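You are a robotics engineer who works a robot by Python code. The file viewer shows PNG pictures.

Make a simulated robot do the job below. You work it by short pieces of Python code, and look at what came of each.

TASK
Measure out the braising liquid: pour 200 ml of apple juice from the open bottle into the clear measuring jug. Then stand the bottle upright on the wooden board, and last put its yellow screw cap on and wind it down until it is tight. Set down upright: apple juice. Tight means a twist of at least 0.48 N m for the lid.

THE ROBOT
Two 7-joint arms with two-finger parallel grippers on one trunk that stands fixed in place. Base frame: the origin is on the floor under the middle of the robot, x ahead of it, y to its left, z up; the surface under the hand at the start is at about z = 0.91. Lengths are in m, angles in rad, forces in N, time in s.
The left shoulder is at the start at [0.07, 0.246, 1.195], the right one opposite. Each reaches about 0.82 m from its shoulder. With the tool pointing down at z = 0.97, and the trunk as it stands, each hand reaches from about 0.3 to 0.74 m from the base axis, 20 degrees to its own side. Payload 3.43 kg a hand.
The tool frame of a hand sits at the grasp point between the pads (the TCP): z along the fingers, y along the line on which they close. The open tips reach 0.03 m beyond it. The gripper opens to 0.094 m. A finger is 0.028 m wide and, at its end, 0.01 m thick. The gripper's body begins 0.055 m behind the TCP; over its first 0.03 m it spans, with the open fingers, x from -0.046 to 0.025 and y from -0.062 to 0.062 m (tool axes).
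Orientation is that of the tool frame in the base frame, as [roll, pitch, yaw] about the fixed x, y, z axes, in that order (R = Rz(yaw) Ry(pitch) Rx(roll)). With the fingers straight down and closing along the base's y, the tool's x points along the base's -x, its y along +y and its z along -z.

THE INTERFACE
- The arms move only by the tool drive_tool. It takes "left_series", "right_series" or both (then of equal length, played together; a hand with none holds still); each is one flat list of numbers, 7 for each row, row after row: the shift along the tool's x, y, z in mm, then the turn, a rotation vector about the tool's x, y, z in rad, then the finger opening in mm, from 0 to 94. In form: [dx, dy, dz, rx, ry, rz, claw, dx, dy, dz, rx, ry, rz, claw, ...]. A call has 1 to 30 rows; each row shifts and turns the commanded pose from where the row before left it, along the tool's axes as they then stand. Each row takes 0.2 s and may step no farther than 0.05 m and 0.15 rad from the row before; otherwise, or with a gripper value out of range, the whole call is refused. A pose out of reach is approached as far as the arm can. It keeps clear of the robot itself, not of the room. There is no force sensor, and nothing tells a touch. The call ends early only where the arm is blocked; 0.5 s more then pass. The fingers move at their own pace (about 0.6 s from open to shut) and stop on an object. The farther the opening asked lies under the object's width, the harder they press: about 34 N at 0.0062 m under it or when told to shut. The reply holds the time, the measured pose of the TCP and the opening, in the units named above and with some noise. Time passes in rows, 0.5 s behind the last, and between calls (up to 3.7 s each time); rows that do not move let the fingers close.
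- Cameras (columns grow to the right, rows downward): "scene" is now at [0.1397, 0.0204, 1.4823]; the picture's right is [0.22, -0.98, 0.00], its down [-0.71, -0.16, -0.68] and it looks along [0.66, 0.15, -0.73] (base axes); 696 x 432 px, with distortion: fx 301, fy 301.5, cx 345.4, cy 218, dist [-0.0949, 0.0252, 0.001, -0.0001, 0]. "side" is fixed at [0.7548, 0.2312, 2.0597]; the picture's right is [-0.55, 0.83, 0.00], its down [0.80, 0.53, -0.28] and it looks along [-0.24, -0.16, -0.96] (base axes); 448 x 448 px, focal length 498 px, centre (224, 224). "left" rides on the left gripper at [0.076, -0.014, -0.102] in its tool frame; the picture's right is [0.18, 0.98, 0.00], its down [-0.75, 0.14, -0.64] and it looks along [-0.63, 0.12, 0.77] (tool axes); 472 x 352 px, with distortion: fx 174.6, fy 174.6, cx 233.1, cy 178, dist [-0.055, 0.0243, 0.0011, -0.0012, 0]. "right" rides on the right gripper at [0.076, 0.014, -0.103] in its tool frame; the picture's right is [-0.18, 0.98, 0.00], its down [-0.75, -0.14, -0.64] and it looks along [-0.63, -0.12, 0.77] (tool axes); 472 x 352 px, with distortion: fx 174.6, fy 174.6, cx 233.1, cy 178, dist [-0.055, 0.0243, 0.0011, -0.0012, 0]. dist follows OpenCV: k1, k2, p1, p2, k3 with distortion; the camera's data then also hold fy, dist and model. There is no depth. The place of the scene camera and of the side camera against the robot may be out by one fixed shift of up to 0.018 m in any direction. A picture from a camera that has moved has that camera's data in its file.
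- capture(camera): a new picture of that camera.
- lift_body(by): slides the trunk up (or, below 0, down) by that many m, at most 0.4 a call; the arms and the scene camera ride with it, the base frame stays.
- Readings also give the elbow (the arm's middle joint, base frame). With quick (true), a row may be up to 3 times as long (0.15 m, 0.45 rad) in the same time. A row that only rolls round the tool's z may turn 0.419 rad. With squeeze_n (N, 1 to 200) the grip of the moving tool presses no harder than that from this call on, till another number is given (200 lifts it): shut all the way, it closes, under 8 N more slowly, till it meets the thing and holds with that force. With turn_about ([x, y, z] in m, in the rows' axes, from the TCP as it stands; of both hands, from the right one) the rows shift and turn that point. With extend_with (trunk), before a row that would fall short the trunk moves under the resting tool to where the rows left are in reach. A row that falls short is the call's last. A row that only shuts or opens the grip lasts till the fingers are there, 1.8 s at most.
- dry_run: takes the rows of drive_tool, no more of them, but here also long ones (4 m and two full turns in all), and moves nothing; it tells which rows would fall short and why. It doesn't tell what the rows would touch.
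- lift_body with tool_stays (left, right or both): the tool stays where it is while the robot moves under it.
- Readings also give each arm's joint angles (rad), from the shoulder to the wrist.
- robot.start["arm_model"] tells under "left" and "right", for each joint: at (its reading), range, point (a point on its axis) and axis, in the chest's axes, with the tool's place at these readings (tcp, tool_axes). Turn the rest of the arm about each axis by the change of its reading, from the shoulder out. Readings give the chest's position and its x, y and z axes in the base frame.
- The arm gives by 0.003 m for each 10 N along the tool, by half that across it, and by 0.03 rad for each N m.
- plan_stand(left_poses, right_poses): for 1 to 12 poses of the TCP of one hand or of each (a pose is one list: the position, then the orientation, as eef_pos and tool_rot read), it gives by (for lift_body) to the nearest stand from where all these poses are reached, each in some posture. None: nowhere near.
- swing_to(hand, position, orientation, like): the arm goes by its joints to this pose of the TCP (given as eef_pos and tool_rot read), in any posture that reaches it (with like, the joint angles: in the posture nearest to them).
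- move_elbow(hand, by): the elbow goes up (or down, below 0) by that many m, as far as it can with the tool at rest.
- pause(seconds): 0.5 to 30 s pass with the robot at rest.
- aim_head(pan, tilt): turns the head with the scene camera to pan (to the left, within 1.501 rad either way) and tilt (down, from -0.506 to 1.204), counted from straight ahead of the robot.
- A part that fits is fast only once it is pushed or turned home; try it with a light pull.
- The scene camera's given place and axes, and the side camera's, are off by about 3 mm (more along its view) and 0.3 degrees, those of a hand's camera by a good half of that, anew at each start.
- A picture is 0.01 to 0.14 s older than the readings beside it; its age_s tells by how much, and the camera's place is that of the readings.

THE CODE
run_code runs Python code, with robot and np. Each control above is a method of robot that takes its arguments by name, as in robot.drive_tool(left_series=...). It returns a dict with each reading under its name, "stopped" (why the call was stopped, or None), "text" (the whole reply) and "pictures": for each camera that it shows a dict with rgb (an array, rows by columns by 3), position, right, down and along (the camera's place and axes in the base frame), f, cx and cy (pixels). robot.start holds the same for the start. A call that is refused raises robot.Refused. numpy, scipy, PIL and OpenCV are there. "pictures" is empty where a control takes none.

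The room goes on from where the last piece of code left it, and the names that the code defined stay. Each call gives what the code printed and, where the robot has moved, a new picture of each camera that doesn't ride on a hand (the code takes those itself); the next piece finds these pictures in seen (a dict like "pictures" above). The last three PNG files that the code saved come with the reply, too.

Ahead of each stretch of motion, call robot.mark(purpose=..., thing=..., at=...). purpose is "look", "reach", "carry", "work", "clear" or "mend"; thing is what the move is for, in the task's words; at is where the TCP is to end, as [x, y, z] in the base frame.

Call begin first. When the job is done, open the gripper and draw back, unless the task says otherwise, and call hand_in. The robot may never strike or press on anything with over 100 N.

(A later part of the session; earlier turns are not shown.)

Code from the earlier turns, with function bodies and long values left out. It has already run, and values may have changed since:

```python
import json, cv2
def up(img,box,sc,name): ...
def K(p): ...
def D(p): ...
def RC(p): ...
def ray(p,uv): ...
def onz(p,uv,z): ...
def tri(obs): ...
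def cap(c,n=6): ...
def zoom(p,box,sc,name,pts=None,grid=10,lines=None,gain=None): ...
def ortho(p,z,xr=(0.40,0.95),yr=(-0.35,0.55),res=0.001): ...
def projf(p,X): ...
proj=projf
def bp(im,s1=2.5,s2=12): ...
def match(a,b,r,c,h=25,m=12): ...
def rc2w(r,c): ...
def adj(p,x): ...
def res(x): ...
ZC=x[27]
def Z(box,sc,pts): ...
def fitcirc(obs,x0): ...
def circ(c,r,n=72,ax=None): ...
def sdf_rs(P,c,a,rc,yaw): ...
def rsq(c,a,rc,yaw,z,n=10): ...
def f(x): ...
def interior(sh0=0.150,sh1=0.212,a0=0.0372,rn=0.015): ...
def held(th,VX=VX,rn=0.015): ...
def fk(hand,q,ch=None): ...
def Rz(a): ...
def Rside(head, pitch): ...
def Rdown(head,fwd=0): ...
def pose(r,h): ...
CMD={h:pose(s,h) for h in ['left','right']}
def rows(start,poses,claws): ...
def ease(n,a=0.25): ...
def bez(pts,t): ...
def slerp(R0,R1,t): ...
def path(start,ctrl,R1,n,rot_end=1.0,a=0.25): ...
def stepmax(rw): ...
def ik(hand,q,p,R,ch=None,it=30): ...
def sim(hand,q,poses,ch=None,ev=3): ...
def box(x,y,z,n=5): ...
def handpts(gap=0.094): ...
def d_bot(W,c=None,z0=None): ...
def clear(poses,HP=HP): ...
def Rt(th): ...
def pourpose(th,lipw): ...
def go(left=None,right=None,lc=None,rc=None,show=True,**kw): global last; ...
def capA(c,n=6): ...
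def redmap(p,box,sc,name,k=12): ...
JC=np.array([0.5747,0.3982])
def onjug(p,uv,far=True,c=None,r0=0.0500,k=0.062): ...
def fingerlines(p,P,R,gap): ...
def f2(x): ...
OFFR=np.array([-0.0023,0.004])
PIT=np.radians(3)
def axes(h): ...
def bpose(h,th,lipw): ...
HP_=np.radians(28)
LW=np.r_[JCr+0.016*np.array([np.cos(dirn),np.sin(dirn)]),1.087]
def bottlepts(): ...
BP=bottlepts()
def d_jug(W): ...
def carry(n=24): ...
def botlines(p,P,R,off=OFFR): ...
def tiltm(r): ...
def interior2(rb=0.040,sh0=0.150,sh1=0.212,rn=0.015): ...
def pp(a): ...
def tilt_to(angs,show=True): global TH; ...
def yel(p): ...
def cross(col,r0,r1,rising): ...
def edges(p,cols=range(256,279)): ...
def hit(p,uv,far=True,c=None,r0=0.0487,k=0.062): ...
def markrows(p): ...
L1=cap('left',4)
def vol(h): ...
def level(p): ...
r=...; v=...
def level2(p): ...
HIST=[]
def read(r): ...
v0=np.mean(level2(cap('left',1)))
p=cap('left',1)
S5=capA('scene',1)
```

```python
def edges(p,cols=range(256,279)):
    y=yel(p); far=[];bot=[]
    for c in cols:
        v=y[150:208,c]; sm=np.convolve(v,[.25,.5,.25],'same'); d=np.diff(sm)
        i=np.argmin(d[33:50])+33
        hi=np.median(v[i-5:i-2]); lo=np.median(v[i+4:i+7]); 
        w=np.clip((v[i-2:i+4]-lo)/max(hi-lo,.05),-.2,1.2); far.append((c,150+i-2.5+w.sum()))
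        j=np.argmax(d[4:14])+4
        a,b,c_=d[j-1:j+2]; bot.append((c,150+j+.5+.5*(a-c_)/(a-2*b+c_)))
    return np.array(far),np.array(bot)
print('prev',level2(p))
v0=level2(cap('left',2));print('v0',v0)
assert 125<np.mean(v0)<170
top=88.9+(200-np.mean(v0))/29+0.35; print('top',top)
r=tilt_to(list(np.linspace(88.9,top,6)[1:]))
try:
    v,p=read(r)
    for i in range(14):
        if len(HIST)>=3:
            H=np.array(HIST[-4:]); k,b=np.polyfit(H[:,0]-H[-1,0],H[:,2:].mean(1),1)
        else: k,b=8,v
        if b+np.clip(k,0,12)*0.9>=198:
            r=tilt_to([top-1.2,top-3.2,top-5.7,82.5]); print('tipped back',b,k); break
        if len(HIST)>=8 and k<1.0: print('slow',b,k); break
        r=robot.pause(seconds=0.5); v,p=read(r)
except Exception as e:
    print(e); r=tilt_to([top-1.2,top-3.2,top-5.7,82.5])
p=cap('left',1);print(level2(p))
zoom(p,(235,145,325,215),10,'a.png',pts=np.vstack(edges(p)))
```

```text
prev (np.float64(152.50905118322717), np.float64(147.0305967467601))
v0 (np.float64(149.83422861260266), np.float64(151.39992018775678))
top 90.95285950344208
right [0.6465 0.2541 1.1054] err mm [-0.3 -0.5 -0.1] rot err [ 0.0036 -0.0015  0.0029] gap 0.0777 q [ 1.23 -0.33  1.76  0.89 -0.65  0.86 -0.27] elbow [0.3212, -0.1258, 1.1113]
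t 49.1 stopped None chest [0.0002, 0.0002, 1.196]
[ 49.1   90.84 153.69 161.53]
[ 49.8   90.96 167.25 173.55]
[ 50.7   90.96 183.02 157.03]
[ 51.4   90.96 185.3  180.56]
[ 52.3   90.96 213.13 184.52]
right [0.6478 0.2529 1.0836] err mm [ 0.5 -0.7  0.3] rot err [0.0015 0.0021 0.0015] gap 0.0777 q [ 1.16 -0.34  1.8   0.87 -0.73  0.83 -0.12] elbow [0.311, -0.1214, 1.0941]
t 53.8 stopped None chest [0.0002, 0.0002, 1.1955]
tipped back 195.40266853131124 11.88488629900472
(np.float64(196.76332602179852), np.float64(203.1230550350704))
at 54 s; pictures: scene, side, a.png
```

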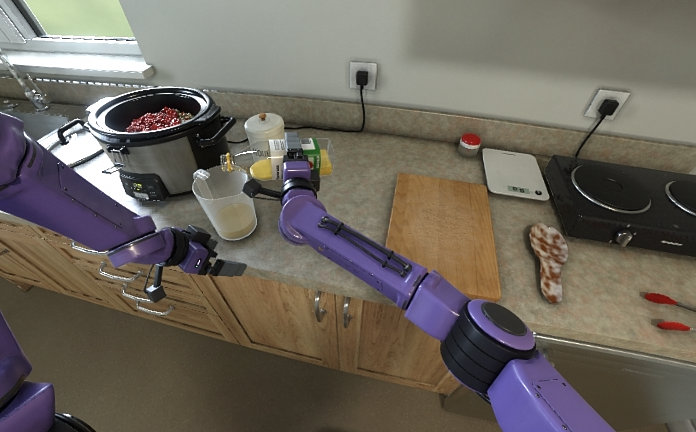

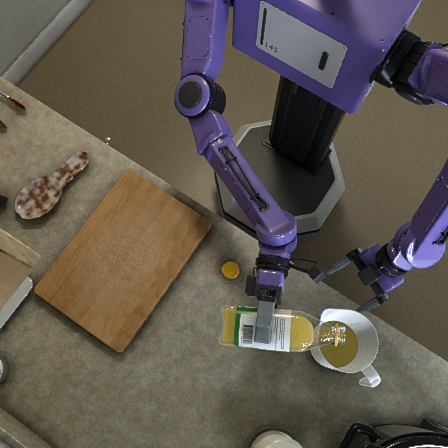

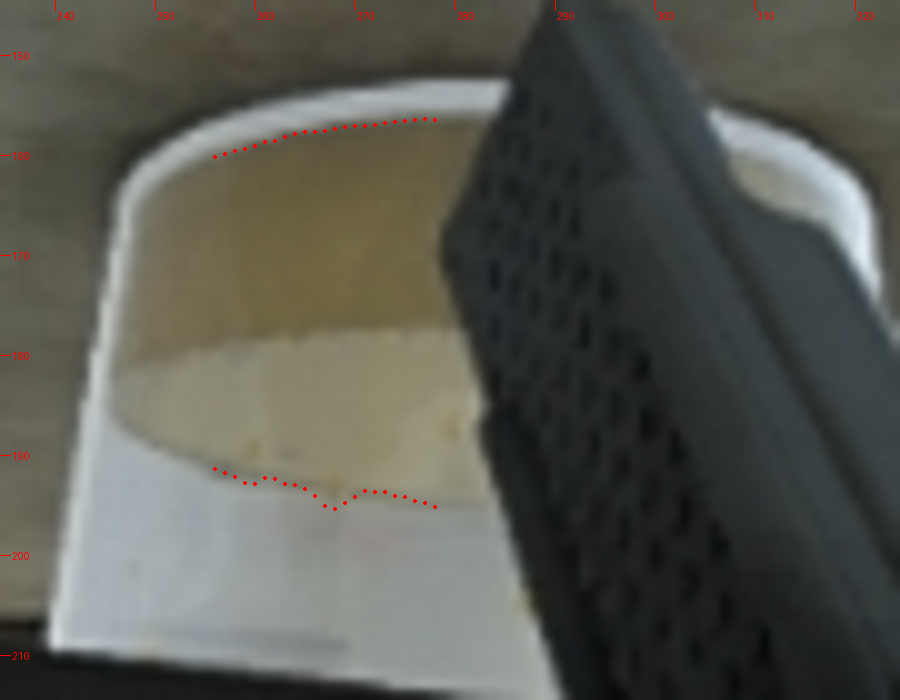

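```python
ps=[cap('left',1) for _ in range(6)]
print([np.round(level2(p),1) for p in ps])
L2=cap('left',10);print(level2(L2))
fa,bo=edges(L2);hf=np.array([hit(L2,q)[2]-ZC for q in fa]);print(hf,np.median([hit(L2,q,False)[2]-ZC for q in bo]))
print([ (np.round(m,2),round(hit(L2,m,r0=.05)[2]-ZC,4)) for m in markrows(L2)])
zoom(L2,(235,145,325,215),11,'a.png',gain=(50,200),lines=[(proj(L2,circ([*JC,ZC+h],.0487+.062*h)[60:72]),(255,0,0)) for h in(.022,.0383)])
S6=capA('scene',5);D6=capA('side',5)
zoom(S6,(170,130,340,270),6,'b.png')
zoom(D6,(270,290,400,400),7,'c.png')
```

```text
[array([197.4, 203. ]), array([197.8, 202.5]), array([195.4, 202.5]), array([198.1, 202.8]), array([195.9, 202.2]), array([198.9, 202.9])]
(np.float64(196.86872356309237), np.float64(203.22865898617982))
[0.0313 0.0313 0.0317 0.0323 0.0323 0.031  0.0307 0.0311 0.0313 0.0316 0.0322 0.0339 0.0342 0.0337 0.0321 0.0306 0.0301 0.0299 0.0302 0.0302 0.0308
 0.0311 0.0312] 0.0056691338547031345
[(array([261.31, 189.48]), np.float64(0.0259)), (array([265.19, 195.79]), np.float64(0.035)), (array([260.32, 206.53]), np.float64(0.0537))]
at 55 s; pictures: a.png, b.png, c.png
```

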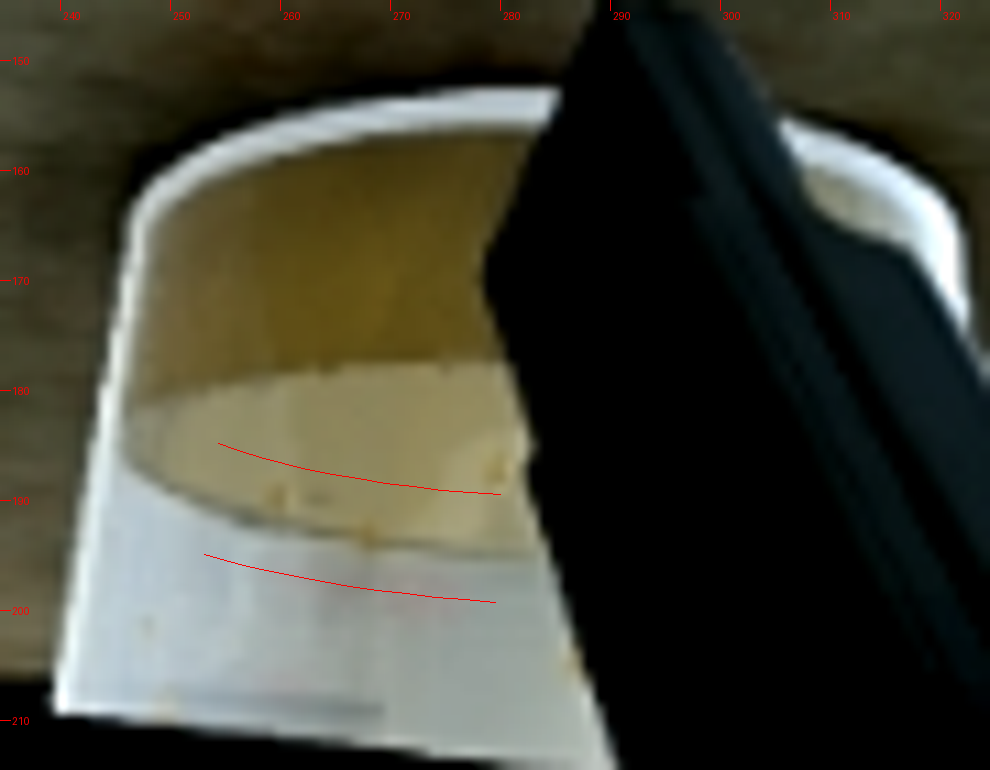

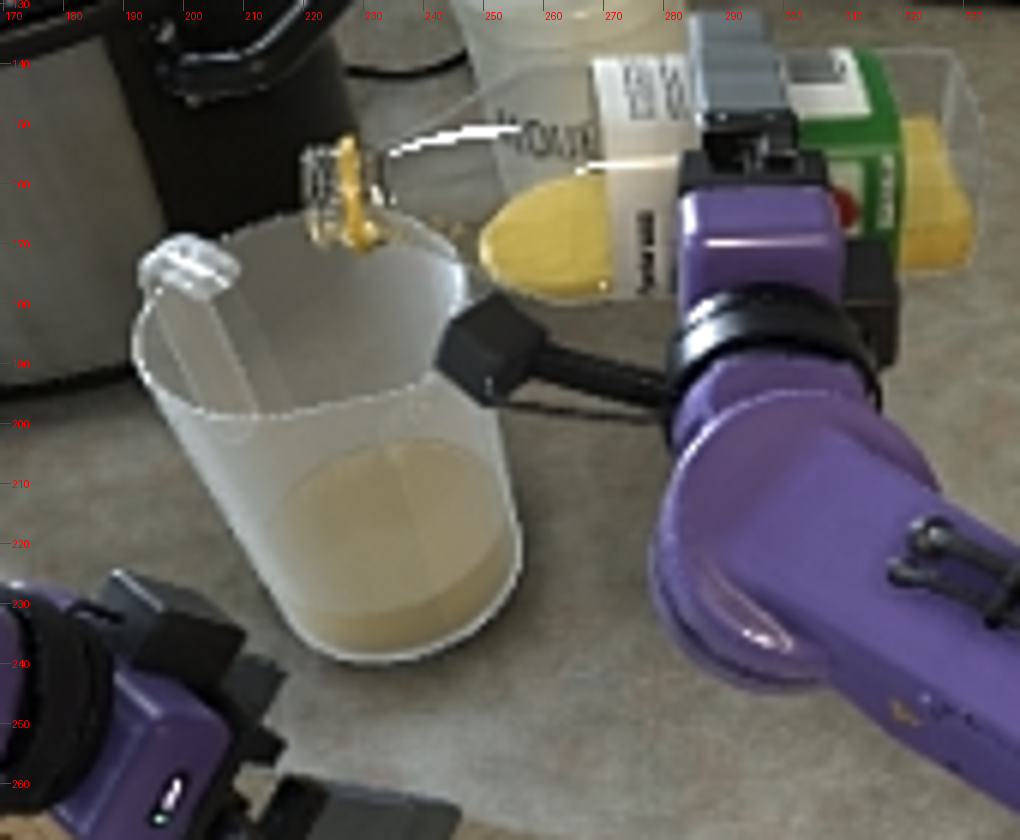

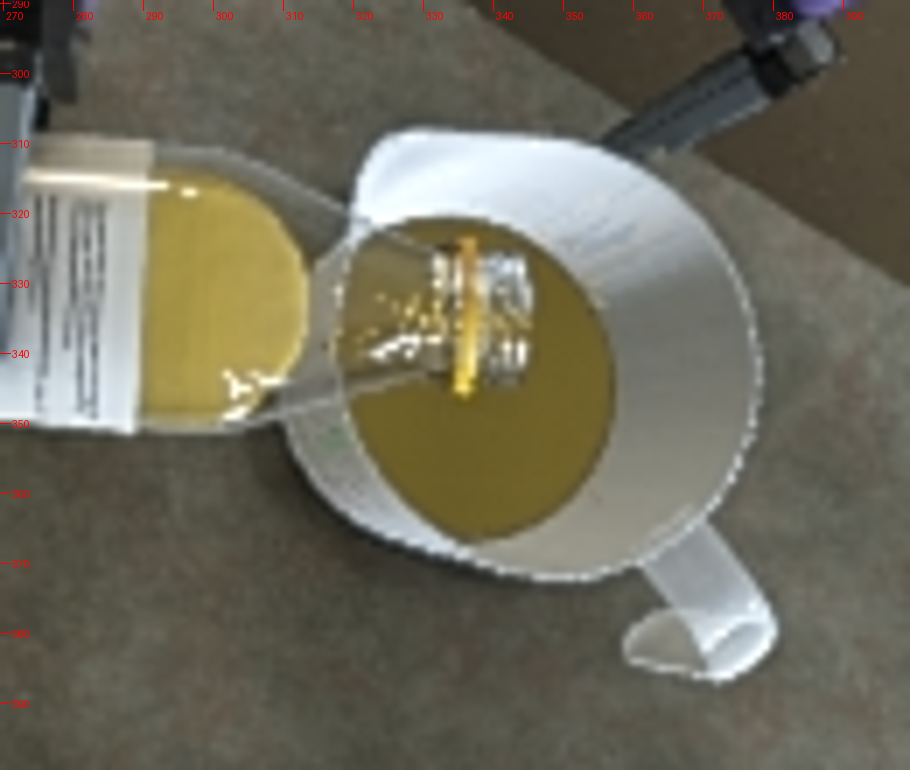

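```python
BP2=np.array([0.560,-0.058]); HB2=np.radians(38)
PB=np.r_[BP2+OFFR,0.9948+0.0217-0.0008]; RB=Rside(HB2,PIT)
p0=CMD['right'][0]
def back(n=27):
    out=[]
    for t in ease(n,0.25):
        th=np.radians(82.5)*(1-np.clip(t/0.62,0,1))
        h=HP_+(HB2-HP_)*np.clip((t-0.15)/0.7,0,1)
        p=bez([p0,p0+[0.012,-0.07,0.012],PB+[0.02,0.06,0.06],PB+[0,0,0.06],PB+[0,0,0.025],PB],t)
        out.append((p,bpose(h,th,LW)[1]))
    return out
bk=back(28)
CAPL=np.array([0.561,0.119]); HC=np.radians(20); RCp=Rdown(HC); PH=np.r_[CAPL,0.992]
nl=19
lp=[CMD['left']]*(28-nl)+path(CMD['left'],[[0.425,0.33,1.02],[0.50,0.16,1.05],PH],RCp,nl,0.9,a=0.3)
qr=np.array(last['right_joint angles']); ql=np.array(last['left_joint angles'])
def armpts(hand,q):
    p,R,J=fk(hand,q); return np.vstack([np.linspace(J[1],J[3],8),np.linspace(J[3],J[5],10)])
from scipy.spatial.distance import cdist
q1,q2=qr.copy(),ql.copy()
for i,((pr_,Rr_),(pl_,Rl_)) in enumerate(zip(bk,lp)):
    q1,e1=ik('right',q1,pr_,Rr_);q2,e2=ik('left',q2,pl_,Rl_)
    Wr=np.vstack([handpts(.078),BP])@Rr_.T+pr_; Wl=handpts()@Rl_.T+pl_; Ar=armpts('right',q1);Al=armpts('left',q2)
    dd=min(cdist(Wr,Wl).min(),cdist(Ar,Wl).min()-.055,cdist(Al,Wr).min()-.055,cdist(Al,Ar).min()-.11)
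    if i%2==1 or i<6: print(i,'arms',round(dd,3),'jug',round(d_jug(Wr),3),round(d_jug(Wl),3),'low',Wr[:,2].min().round(3),Wl[:,2].min().round(3),q1.round(2),q2.round(2),round(e1+e2,3))
rr=rows(CMD['right'],bk,60);rl=rows(CMD['left'],lp,94);print(stepmax(rr),stepmax(rl));print(robot.dry_run(left_series=rl,right_series=rr)['text'])
PS=np.r_[BP2,1.19]
seq=[(PH,RCp),(np.r_[CAPL,.943],RCp),(np.r_[CAPL,1.1],Rdown(np.radians(45))),(PS+[0,0.03,.03],Rdown(np.radians(80))),(PS,Rdown(np.radians(90)))]+[(PS,Rdown(np.radians(a))) for a in range(60,-241,-30)]
for k in (7,9,11,13,14,15): print(k,robot.dry_run(left_series=rows(CMD['left'],seq[:k+1],40))['text'][:400])
q3=sim('left',q2,[(a[0]*(1-t)+b[0]*t,slerp(a[1],b[1],t)) for a,b in zip(seq[:4],seq[1:5]) for t in (.25,.5,.75,1)],ev=4)
```

```text
0 arms 0.065 jug 0.018 0.022 low 1.013 0.926 [ 1.16 -0.34  1.81  0.86 -0.73  0.82 -0.1 ] [ 2.65  0.34 -0.45  2.21  1.73 -0.52 -2.39] 0.0
1 arms 0.068 jug 0.023 0.022 low 1.013 0.926 [ 1.15 -0.31  1.82  0.89 -0.72  0.83 -0.09] [ 2.65  0.34 -0.45  2.21  1.73 -0.52 -2.39] 0.0
2 arms 0.072 jug 0.032 0.022 low 1.012 0.926 [ 1.13 -0.28  1.84  0.95 -0.71  0.84 -0.07] [ 2.65  0.34 -0.45  2.21  1.73 -0.52 -2.39] 0.0
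3 arms 0.08 jug 0.045 0.022 low 1.011 0.926 [ 1.11 -0.23  1.85  1.02 -0.7   0.85 -0.06] [ 2.65  0.34 -0.45  2.21  1.73 -0.52 -2.39] 0.0
4 arms 0.092 jug 0.06 0.022 low 1.01 0.926 [ 1.09 -0.16  1.88  1.12 -0.69  0.87 -0.03] [ 2.65  0.34 -0.45  2.21  1.73 -0.52 -2.39] 0.0
5 arms 0.11 jug 0.08 0.022 low 1.009 0.926 [ 1.05 -0.09  1.9   1.23 -0.67  0.89 -0.  ] [ 2.65  0.34 -0.45  2.21  1.73 -0.52 -2.39] 0.0
7 arms 0.161 jug 0.135 0.022 low 1.002 0.926 [ 0.95  0.09  1.97  1.48 -0.6   0.88  0.08] [ 2.65  0.34 -0.45  2.21  1.73 -0.52 -2.39] 0.0
9 arms 0.206 jug 0.188 0.024 low 0.992 0.929 [ 0.85  0.25  2.05  1.68 -0.52  0.85  0.18] [ 2.66  0.33 -0.45  2.22  1.72 -0.51 -2.37] 0.0
11 arms 0.232 jug 0.235 0.029 low 0.984 0.938 [ 0.75  0.38  2.13  1.84 -0.43  0.79  0.31] [ 2.69  0.26 -0.43  2.25  1.67 -0.47 -2.22] 0.0
13 arms 0.237 jug 0.268 0.035 low 0.979 0.954 [ 0.65  0.49  2.22  1.94 -0.31  0.72  0.44] [ 2.73  0.11 -0.37  2.28  1.54 -0.43 -1.87] 0.0
15 arms 0.217 jug 0.295 0.04 low 0.976 0.97 [ 0.55  0.56  2.3   2.01 -0.19  0.63  0.57] [ 2.74 -0.15 -0.29  2.26  1.38 -0.51 -1.33] 0.0
17 arms 0.183 jug 0.314 0.049 low 0.97 0.982 [ 0.5   0.63  2.34  2.04 -0.12  0.56  0.62] [ 2.73 -0.39 -0.23  2.18  1.28 -0.67 -0.8 ] 0.0
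19 arms 0.147 jug 0.325 0.062 low 0.96 0.988 [ 0.47  0.68  2.35  2.05 -0.08  0.48  0.64] [ 2.71 -0.4  -0.12  2.03  0.98 -0.73 -0.25] 0.0
21 arms 0.111 jug 0.332 0.091 low 0.948 0.987 [ 0.45  0.71  2.35  2.04 -0.06  0.42  0.66] [ 2.62 -0.4  -0.06  1.83  0.79 -0.86  0.2 ] 0.0
23 arms 0.073 jug 0.336 0.121 low 0.939 0.979 [ 0.43  0.7   2.35  2.03 -0.07  0.39  0.66] [ 2.48 -0.4  -0.04  1.61  0.72 -1.03  0.53] 0.0
25 arms 0.054 jug 0.337 0.138 low 0.932 0.968 [ 0.41  0.7   2.36  2.01 -0.08  0.38  0.67] [ 2.39 -0.4  -0.04  1.49  0.7  -1.07  0.63] 0.0
27 arms 0.049 jug 0.337 0.144 low 0.93 0.962 [ 0.4   0.69  2.36  2.01 -0.08  0.37  0.67] [ 2.36 -0.4  -0.04  1.45  0.69 -1.07  0.65] 0.0
(np.float64(25.8), np.float64(0.105)) (np.float64(24.2), np.float64(0.076))
every row is in reach
7 left hand would fall short: row 1, 2, 3, 4, 5, 6, 7, 8 (row 1: the arm would meet the other arm; short by 0.164 m and 0.576 rad; another posture of the arm reaches the last pose; with extend_with the robot looks for a place from which the rows are in reach)
9 left hand would fall short: row 1, 2, 3, 4, 5, 6, 7, 8, 9, 10 (row 1: the arm would meet the other arm; short by 0.164 m and 0.576 rad; another posture of the arm reaches the last pose; with extend_with the robot looks for a place from which the rows are in reach)
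11 left hand would fall short: row 1, 2, 3, 4, 5, 6, 7, 8, 9, 10, 11, 12 (row 1: the arm would meet the other arm; short by 0.164 m and 0.576 rad; another posture of the arm reaches the last pose; with extend_with the robot looks for a place from which the rows are in reach)
13 left hand would fall short: row 1, 2, 3, 4, 5, 6, 7, 8, 9, 10, 11, 12, 13, 14 (row 1: the arm would meet the other arm; short by 0.164 m and 0.576 rad; another posture of the arm reaches the last pose; with extend_with the robot looks for a place from which the rows are in reach)
14 left hand would fall short: row 1, 2, 3, 4, 5, 6, 7, 8, 9, 10, 11, 12, 13, 14, 15 (row 1: the arm would meet the other arm; short by 0.164 m and 0.576 rad; another posture of the arm reaches the last pose; with extend_with the robot looks for a place from which the rows are in reach)
15 left hand would fall short: row 1, 2, 3, 4, 5, 6, 7, 8, 9, 10, 11, 12, 13, 14, 15, 16 (row 1: the arm would meet the other arm; short by 0.164 m and 0.576 rad; another posture of the arm reaches the last pose; with extend_with the robot looks for a place from which the rows are in reach)
0 [ 2.33 -0.4  -0.04  1.44  0.68 -1.05  0.64] 0.0001 [0.28 0.13 1.36]
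4 [ 2.34 -0.4  -0.04  1.44  0.68 -1.05  0.75] 0.0001 [0.28 0.13 1.36]
8 [ 2.57 -0.4   0.01  1.3   0.77 -1.47  1.49] 0.0001 [0.24 0.13 1.4 ]
11 [ 2.43 -0.4   0.26  0.76  0.75 -1.93  2.49] 0.0025 [0.26 0.13 1.38]
12 [ 2.41 -0.4   0.3   0.75  0.7  -1.92  2.55] 0.0014 [0.27 0.12 1.37]
13 [ 2.39 -0.4   0.33  0.74  0.66 -1.9   2.61] 0.0015 [0.27 0.12 1.37]
14 [ 2.36 -0.4   0.37  0.73  0.61 -1.89  2.68] 0.0017 [0.27 0.12 1.36]
15 [ 2.33 -0.4   0.41  0.71  0.57 -1.89  2.74] 0.0021 [0.28 0.12 1.36]
at 55 s; pictures: scene, side
```

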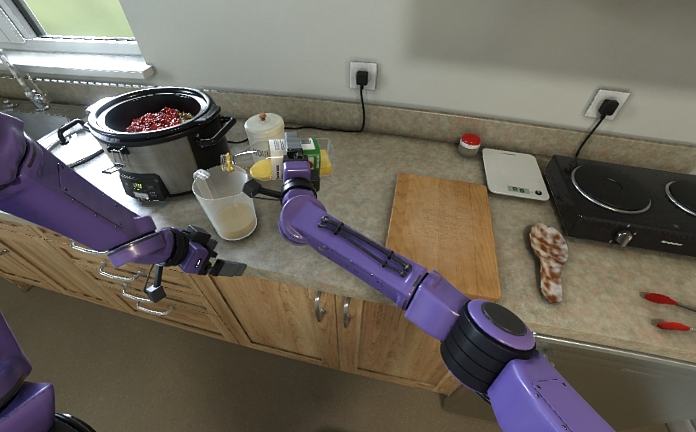

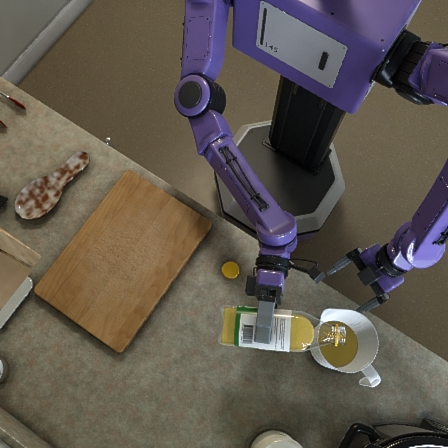

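```python
BP2=np.array([0.557,-0.051]); PB=np.r_[BP2+OFFR,0.9948+0.0217-0.0008]
bk=back(28)
HC=np.radians(35); RCp=Rdown(HC); PH=np.r_[CAPL,0.985]
lp=[CMD['left']]*(28-nl)+path(CMD['left'],[[0.415,0.34,1.02],[0.49,0.16,1.05],PH],RCp,nl,0.95,a=0.3)
lc=[94]*(28-nl+4)+[62]*(nl-4)
print('clear',min(cdist(np.vstack([handpts(.078),BP])@a[1].T+a[0],handpts()@b[1].T+b[0]).min() for a,b in zip(bk,lp)),min(d_jug(handpts()@b[1].T+b[0]) for b in lp))
rr=rows(CMD['right'],bk,60);rl=rows(CMD['left'],lp,lc);print(stepmax(rr),stepmax(rl));t=robot.dry_run(left_series=rl,right_series=rr)['text'];print(t)
assert t.startswith('every row')
robot.mark(purpose='carry',thing='apple juice',at=PB.tolist())
r=go(left=lp,right=bk,lc=lc)
L3=cap('left',6);R5=cap('right',3);S7=capA('scene',4);D7=capA('side',4)
zoom(L3,(0,0,472,352),3,'a.png',grid=50,lines=[(proj(L3,circ([*CAPL,z],.0195)),(255,0,0)) for z in(ZC,.9236)])
zoom(R5,(0,0,472,352),2,'b.png',grid=50)
zoom(S7,(330,130,500,310),6,'c.png',lines=botlines(S7,*pose(r,'right'))[:4])
```

```text
clear 0.04561352712576786 0.02247777983702018
(np.float64(25.3), np.float64(0.105)) (np.float64(24.9), np.float64(0.088))
every row is in reach
left [0.5604 0.1186 0.9843] err mm [-0.6 -0.4 -0.7] rot err [ 0.0035  0.0012 -0.0013] gap 0.062 q [ 2.34 -0.23  0.13  1.45  0.35 -1.01  1.09] elbow [0.2928, 0.1764, 1.3708]
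right [ 0.5543 -0.0476  1.0172] err mm [-0.4 -0.6  1.5] rot err [ 0.0026 -0.     -0.0047] gap 0.0777 q [ 0.42  0.7   2.33  2.02 -0.16  0.4   0.73] elbow [0.1848, -0.4136, 0.984]
t 62.7 stopped None chest [0.0016, 0.0015, 1.1943]
at 63 s; pictures: scene, side, a.png, b.png, c.png
```

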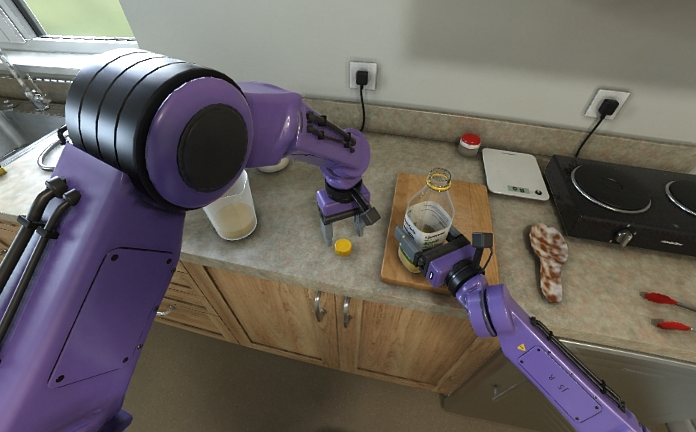

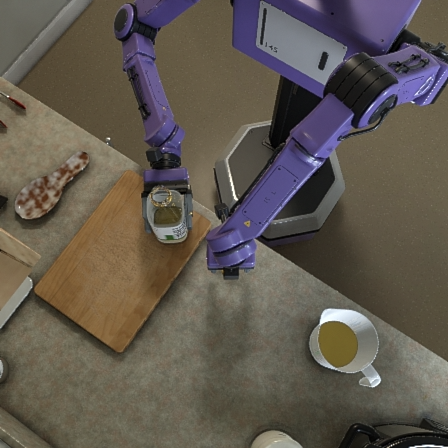

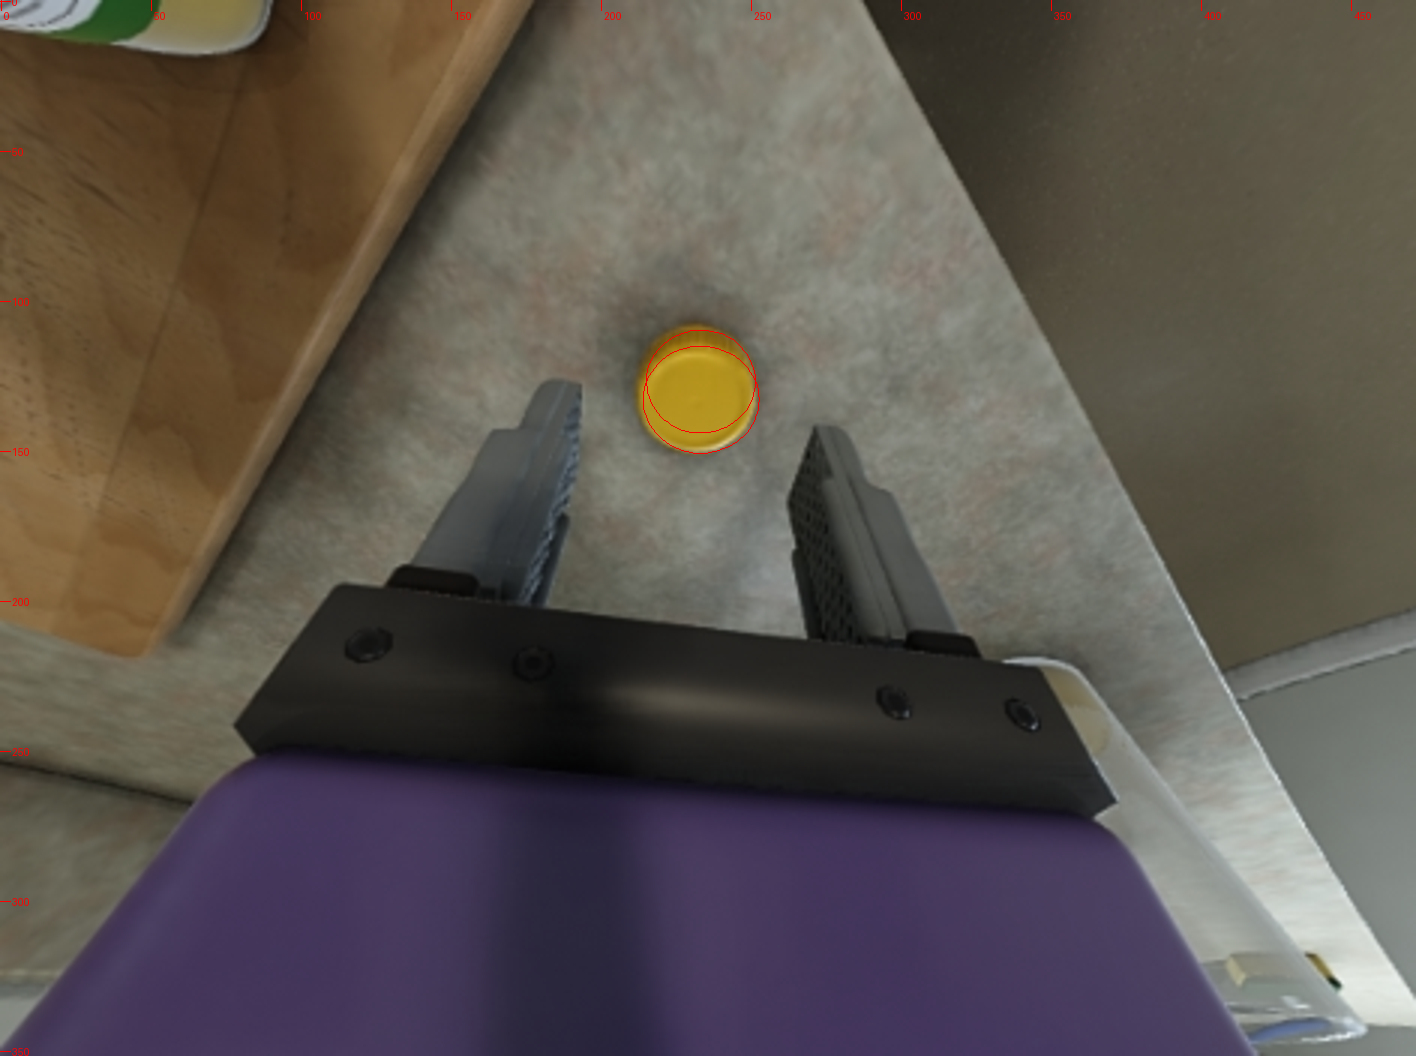

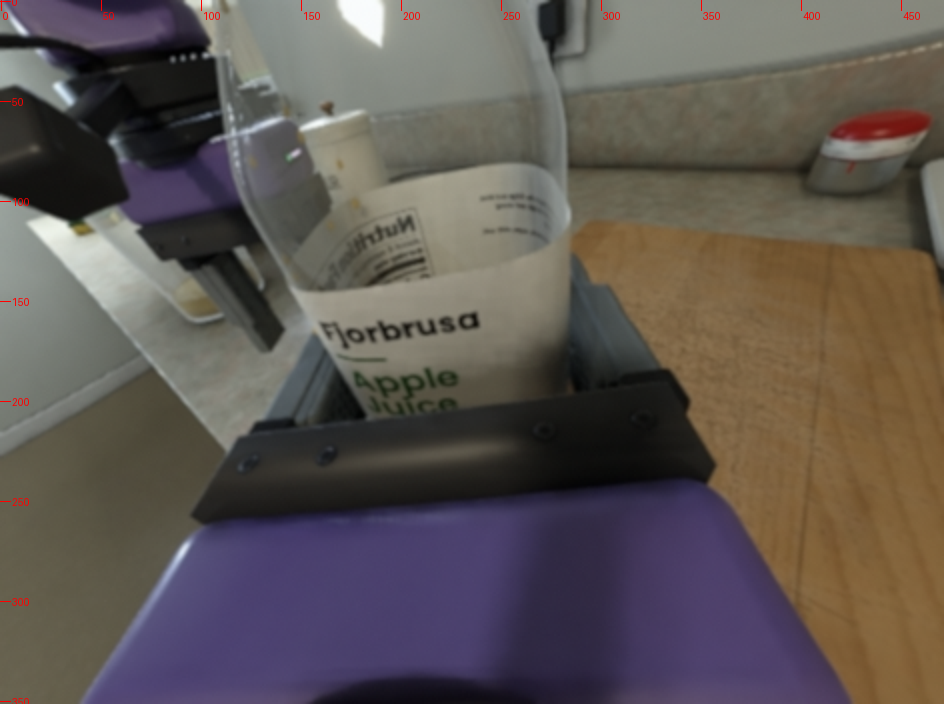

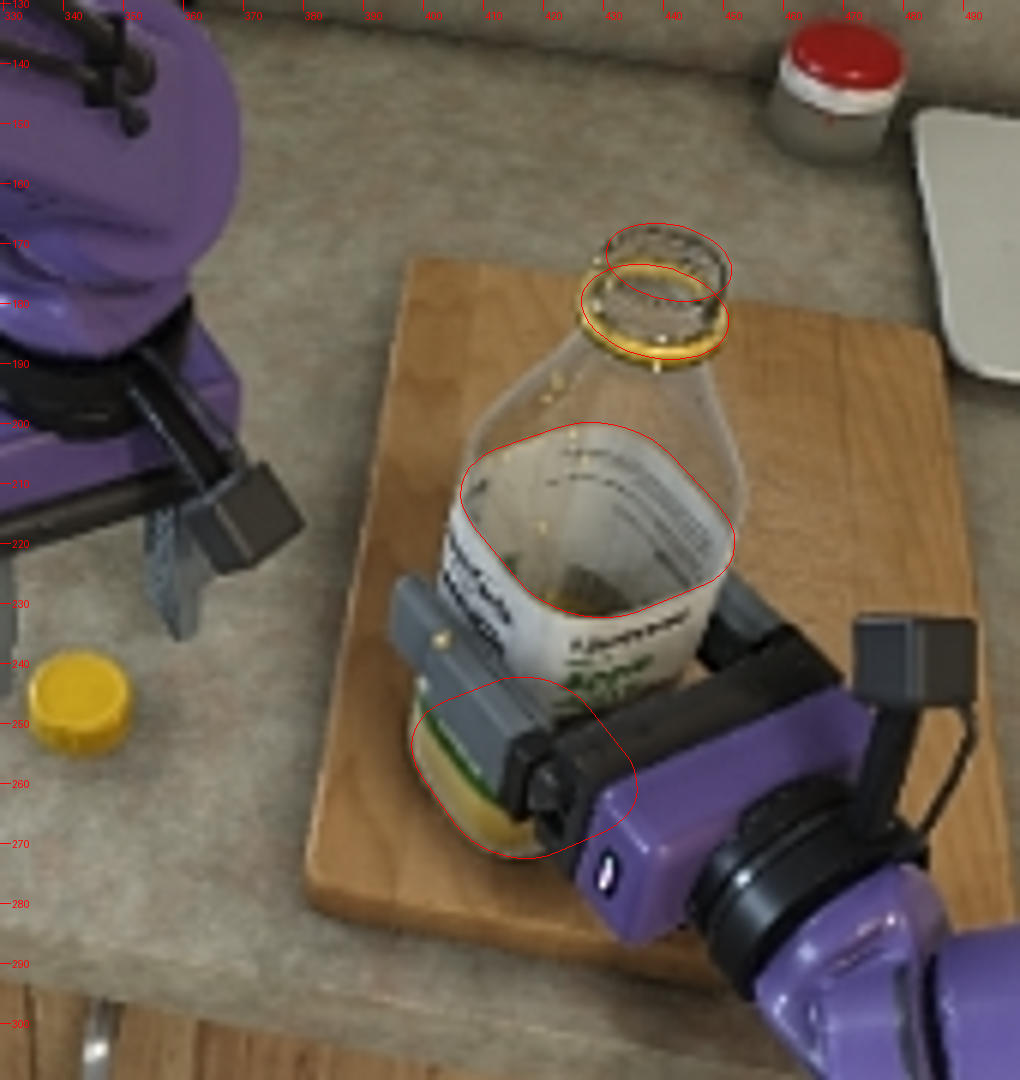

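```python
Pl,Rl=pose(r,'left')
zoom(L3,(165,100,295,185),10,'a.png',lines=fingerlines(L3,Pl,Rl,.062))
zoom(L3,(205,100,260,158),18,'b.png',gain=(40,230))
zoom(S7,(312,195,372,262),15,'c.png',lines=fingerlines(S7,Pl,Rl,.062))
print(Rl.T@(L3['position']-Pl),RC(L3)@Rl)
```

```text
[ 0.0768 -0.0151 -0.1024] [[ 0.1855  0.9826 -0.0005]
 [-0.7525  0.1417 -0.6432]
 [-0.6319  0.1197  0.7657]]
at 63 s; pictures: a.png, b.png, c.png
```

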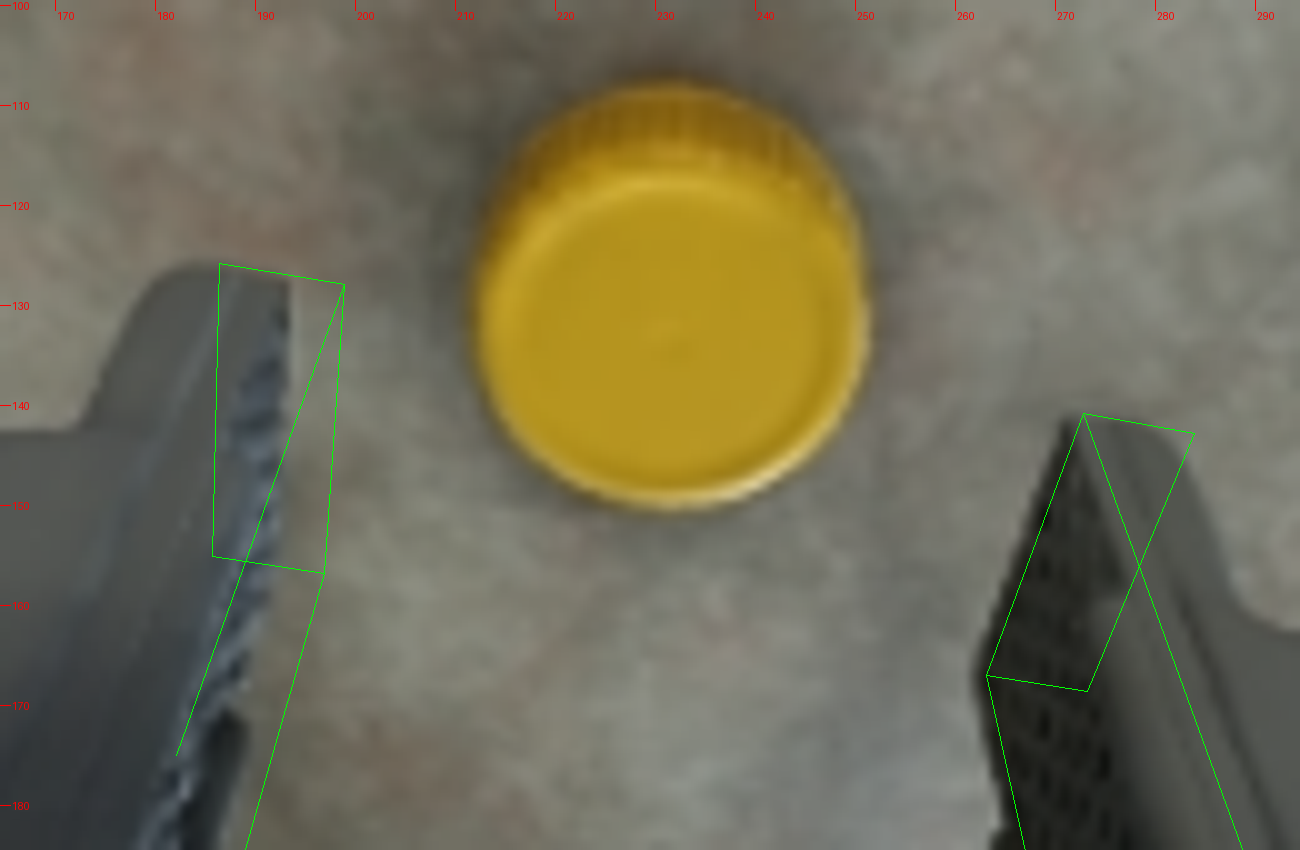

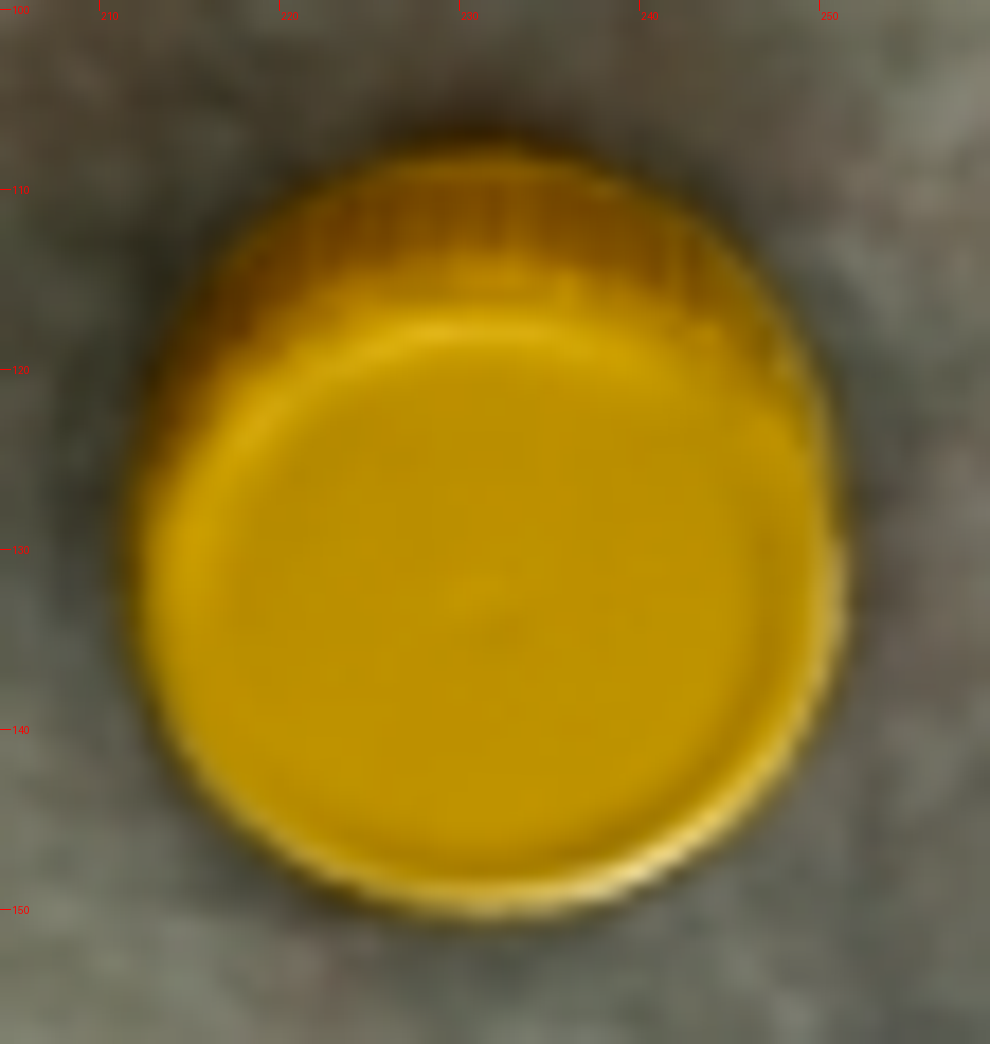

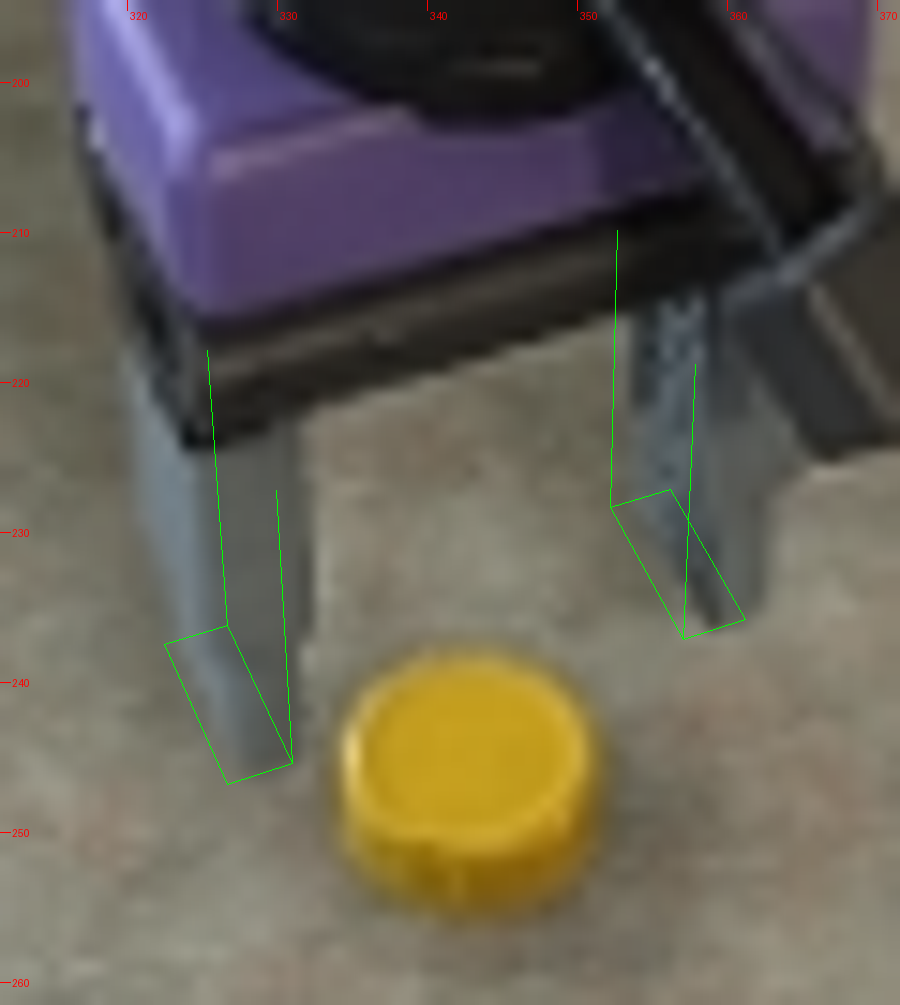

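```python
CAPL2=CAPL+0.0015*RCp[:2,1]
PC=np.r_[CAPL2,0.9428]
robot.mark(purpose='reach',thing='yellow screw cap',at=PC.tolist())
dn=path(CMD['left'],[PC+[0,0,0.015],PC],RCp,5,a=0.4)
r=go(left=dn,right=[CMD['right']]*5,lc=[58,54,52,52,52],rc=88)
L4=cap('left',6);S8=capA('scene',6);D8=capA('side',6);R6=cap('right',4)
Pl,Rl=pose(r,'left')
zoom(L4,(165,110,295,205),10,'a.png',lines=fingerlines(L4,Pl,Rl,r['left_finger_gap']))
zoom(S8,(312,210,372,270),15,'b.png',lines=fingerlines(S8,Pl,Rl,r['left_finger_gap']))
zoom(S8,(380,155,480,290),7,'c.png')
```

```text
left [0.5602 0.1196 0.9418] err mm [ 0.1 -0.6 -1. ] rot err [ 0.004   0.004  -0.0013] gap 0.052 q [ 2.24 -0.24  0.11  1.43  0.33 -0.93  1.06] elbow [0.3083, 0.1724, 1.3441]
right [ 0.5542 -0.0479  1.0145] err mm [-0.5 -0.9 -1.2] rot err [ 0.0034 -0.0007 -0.0007] gap 0.0877 q [ 0.42  0.69  2.33  2.02 -0.16  0.39  0.73] elbow [0.1831, -0.4109, 0.9871]
t 64.8 stopped None chest [0.0015, 0.0013, 1.1943]
at 65 s; pictures: scene, side, a.png, b.png, c.png
```

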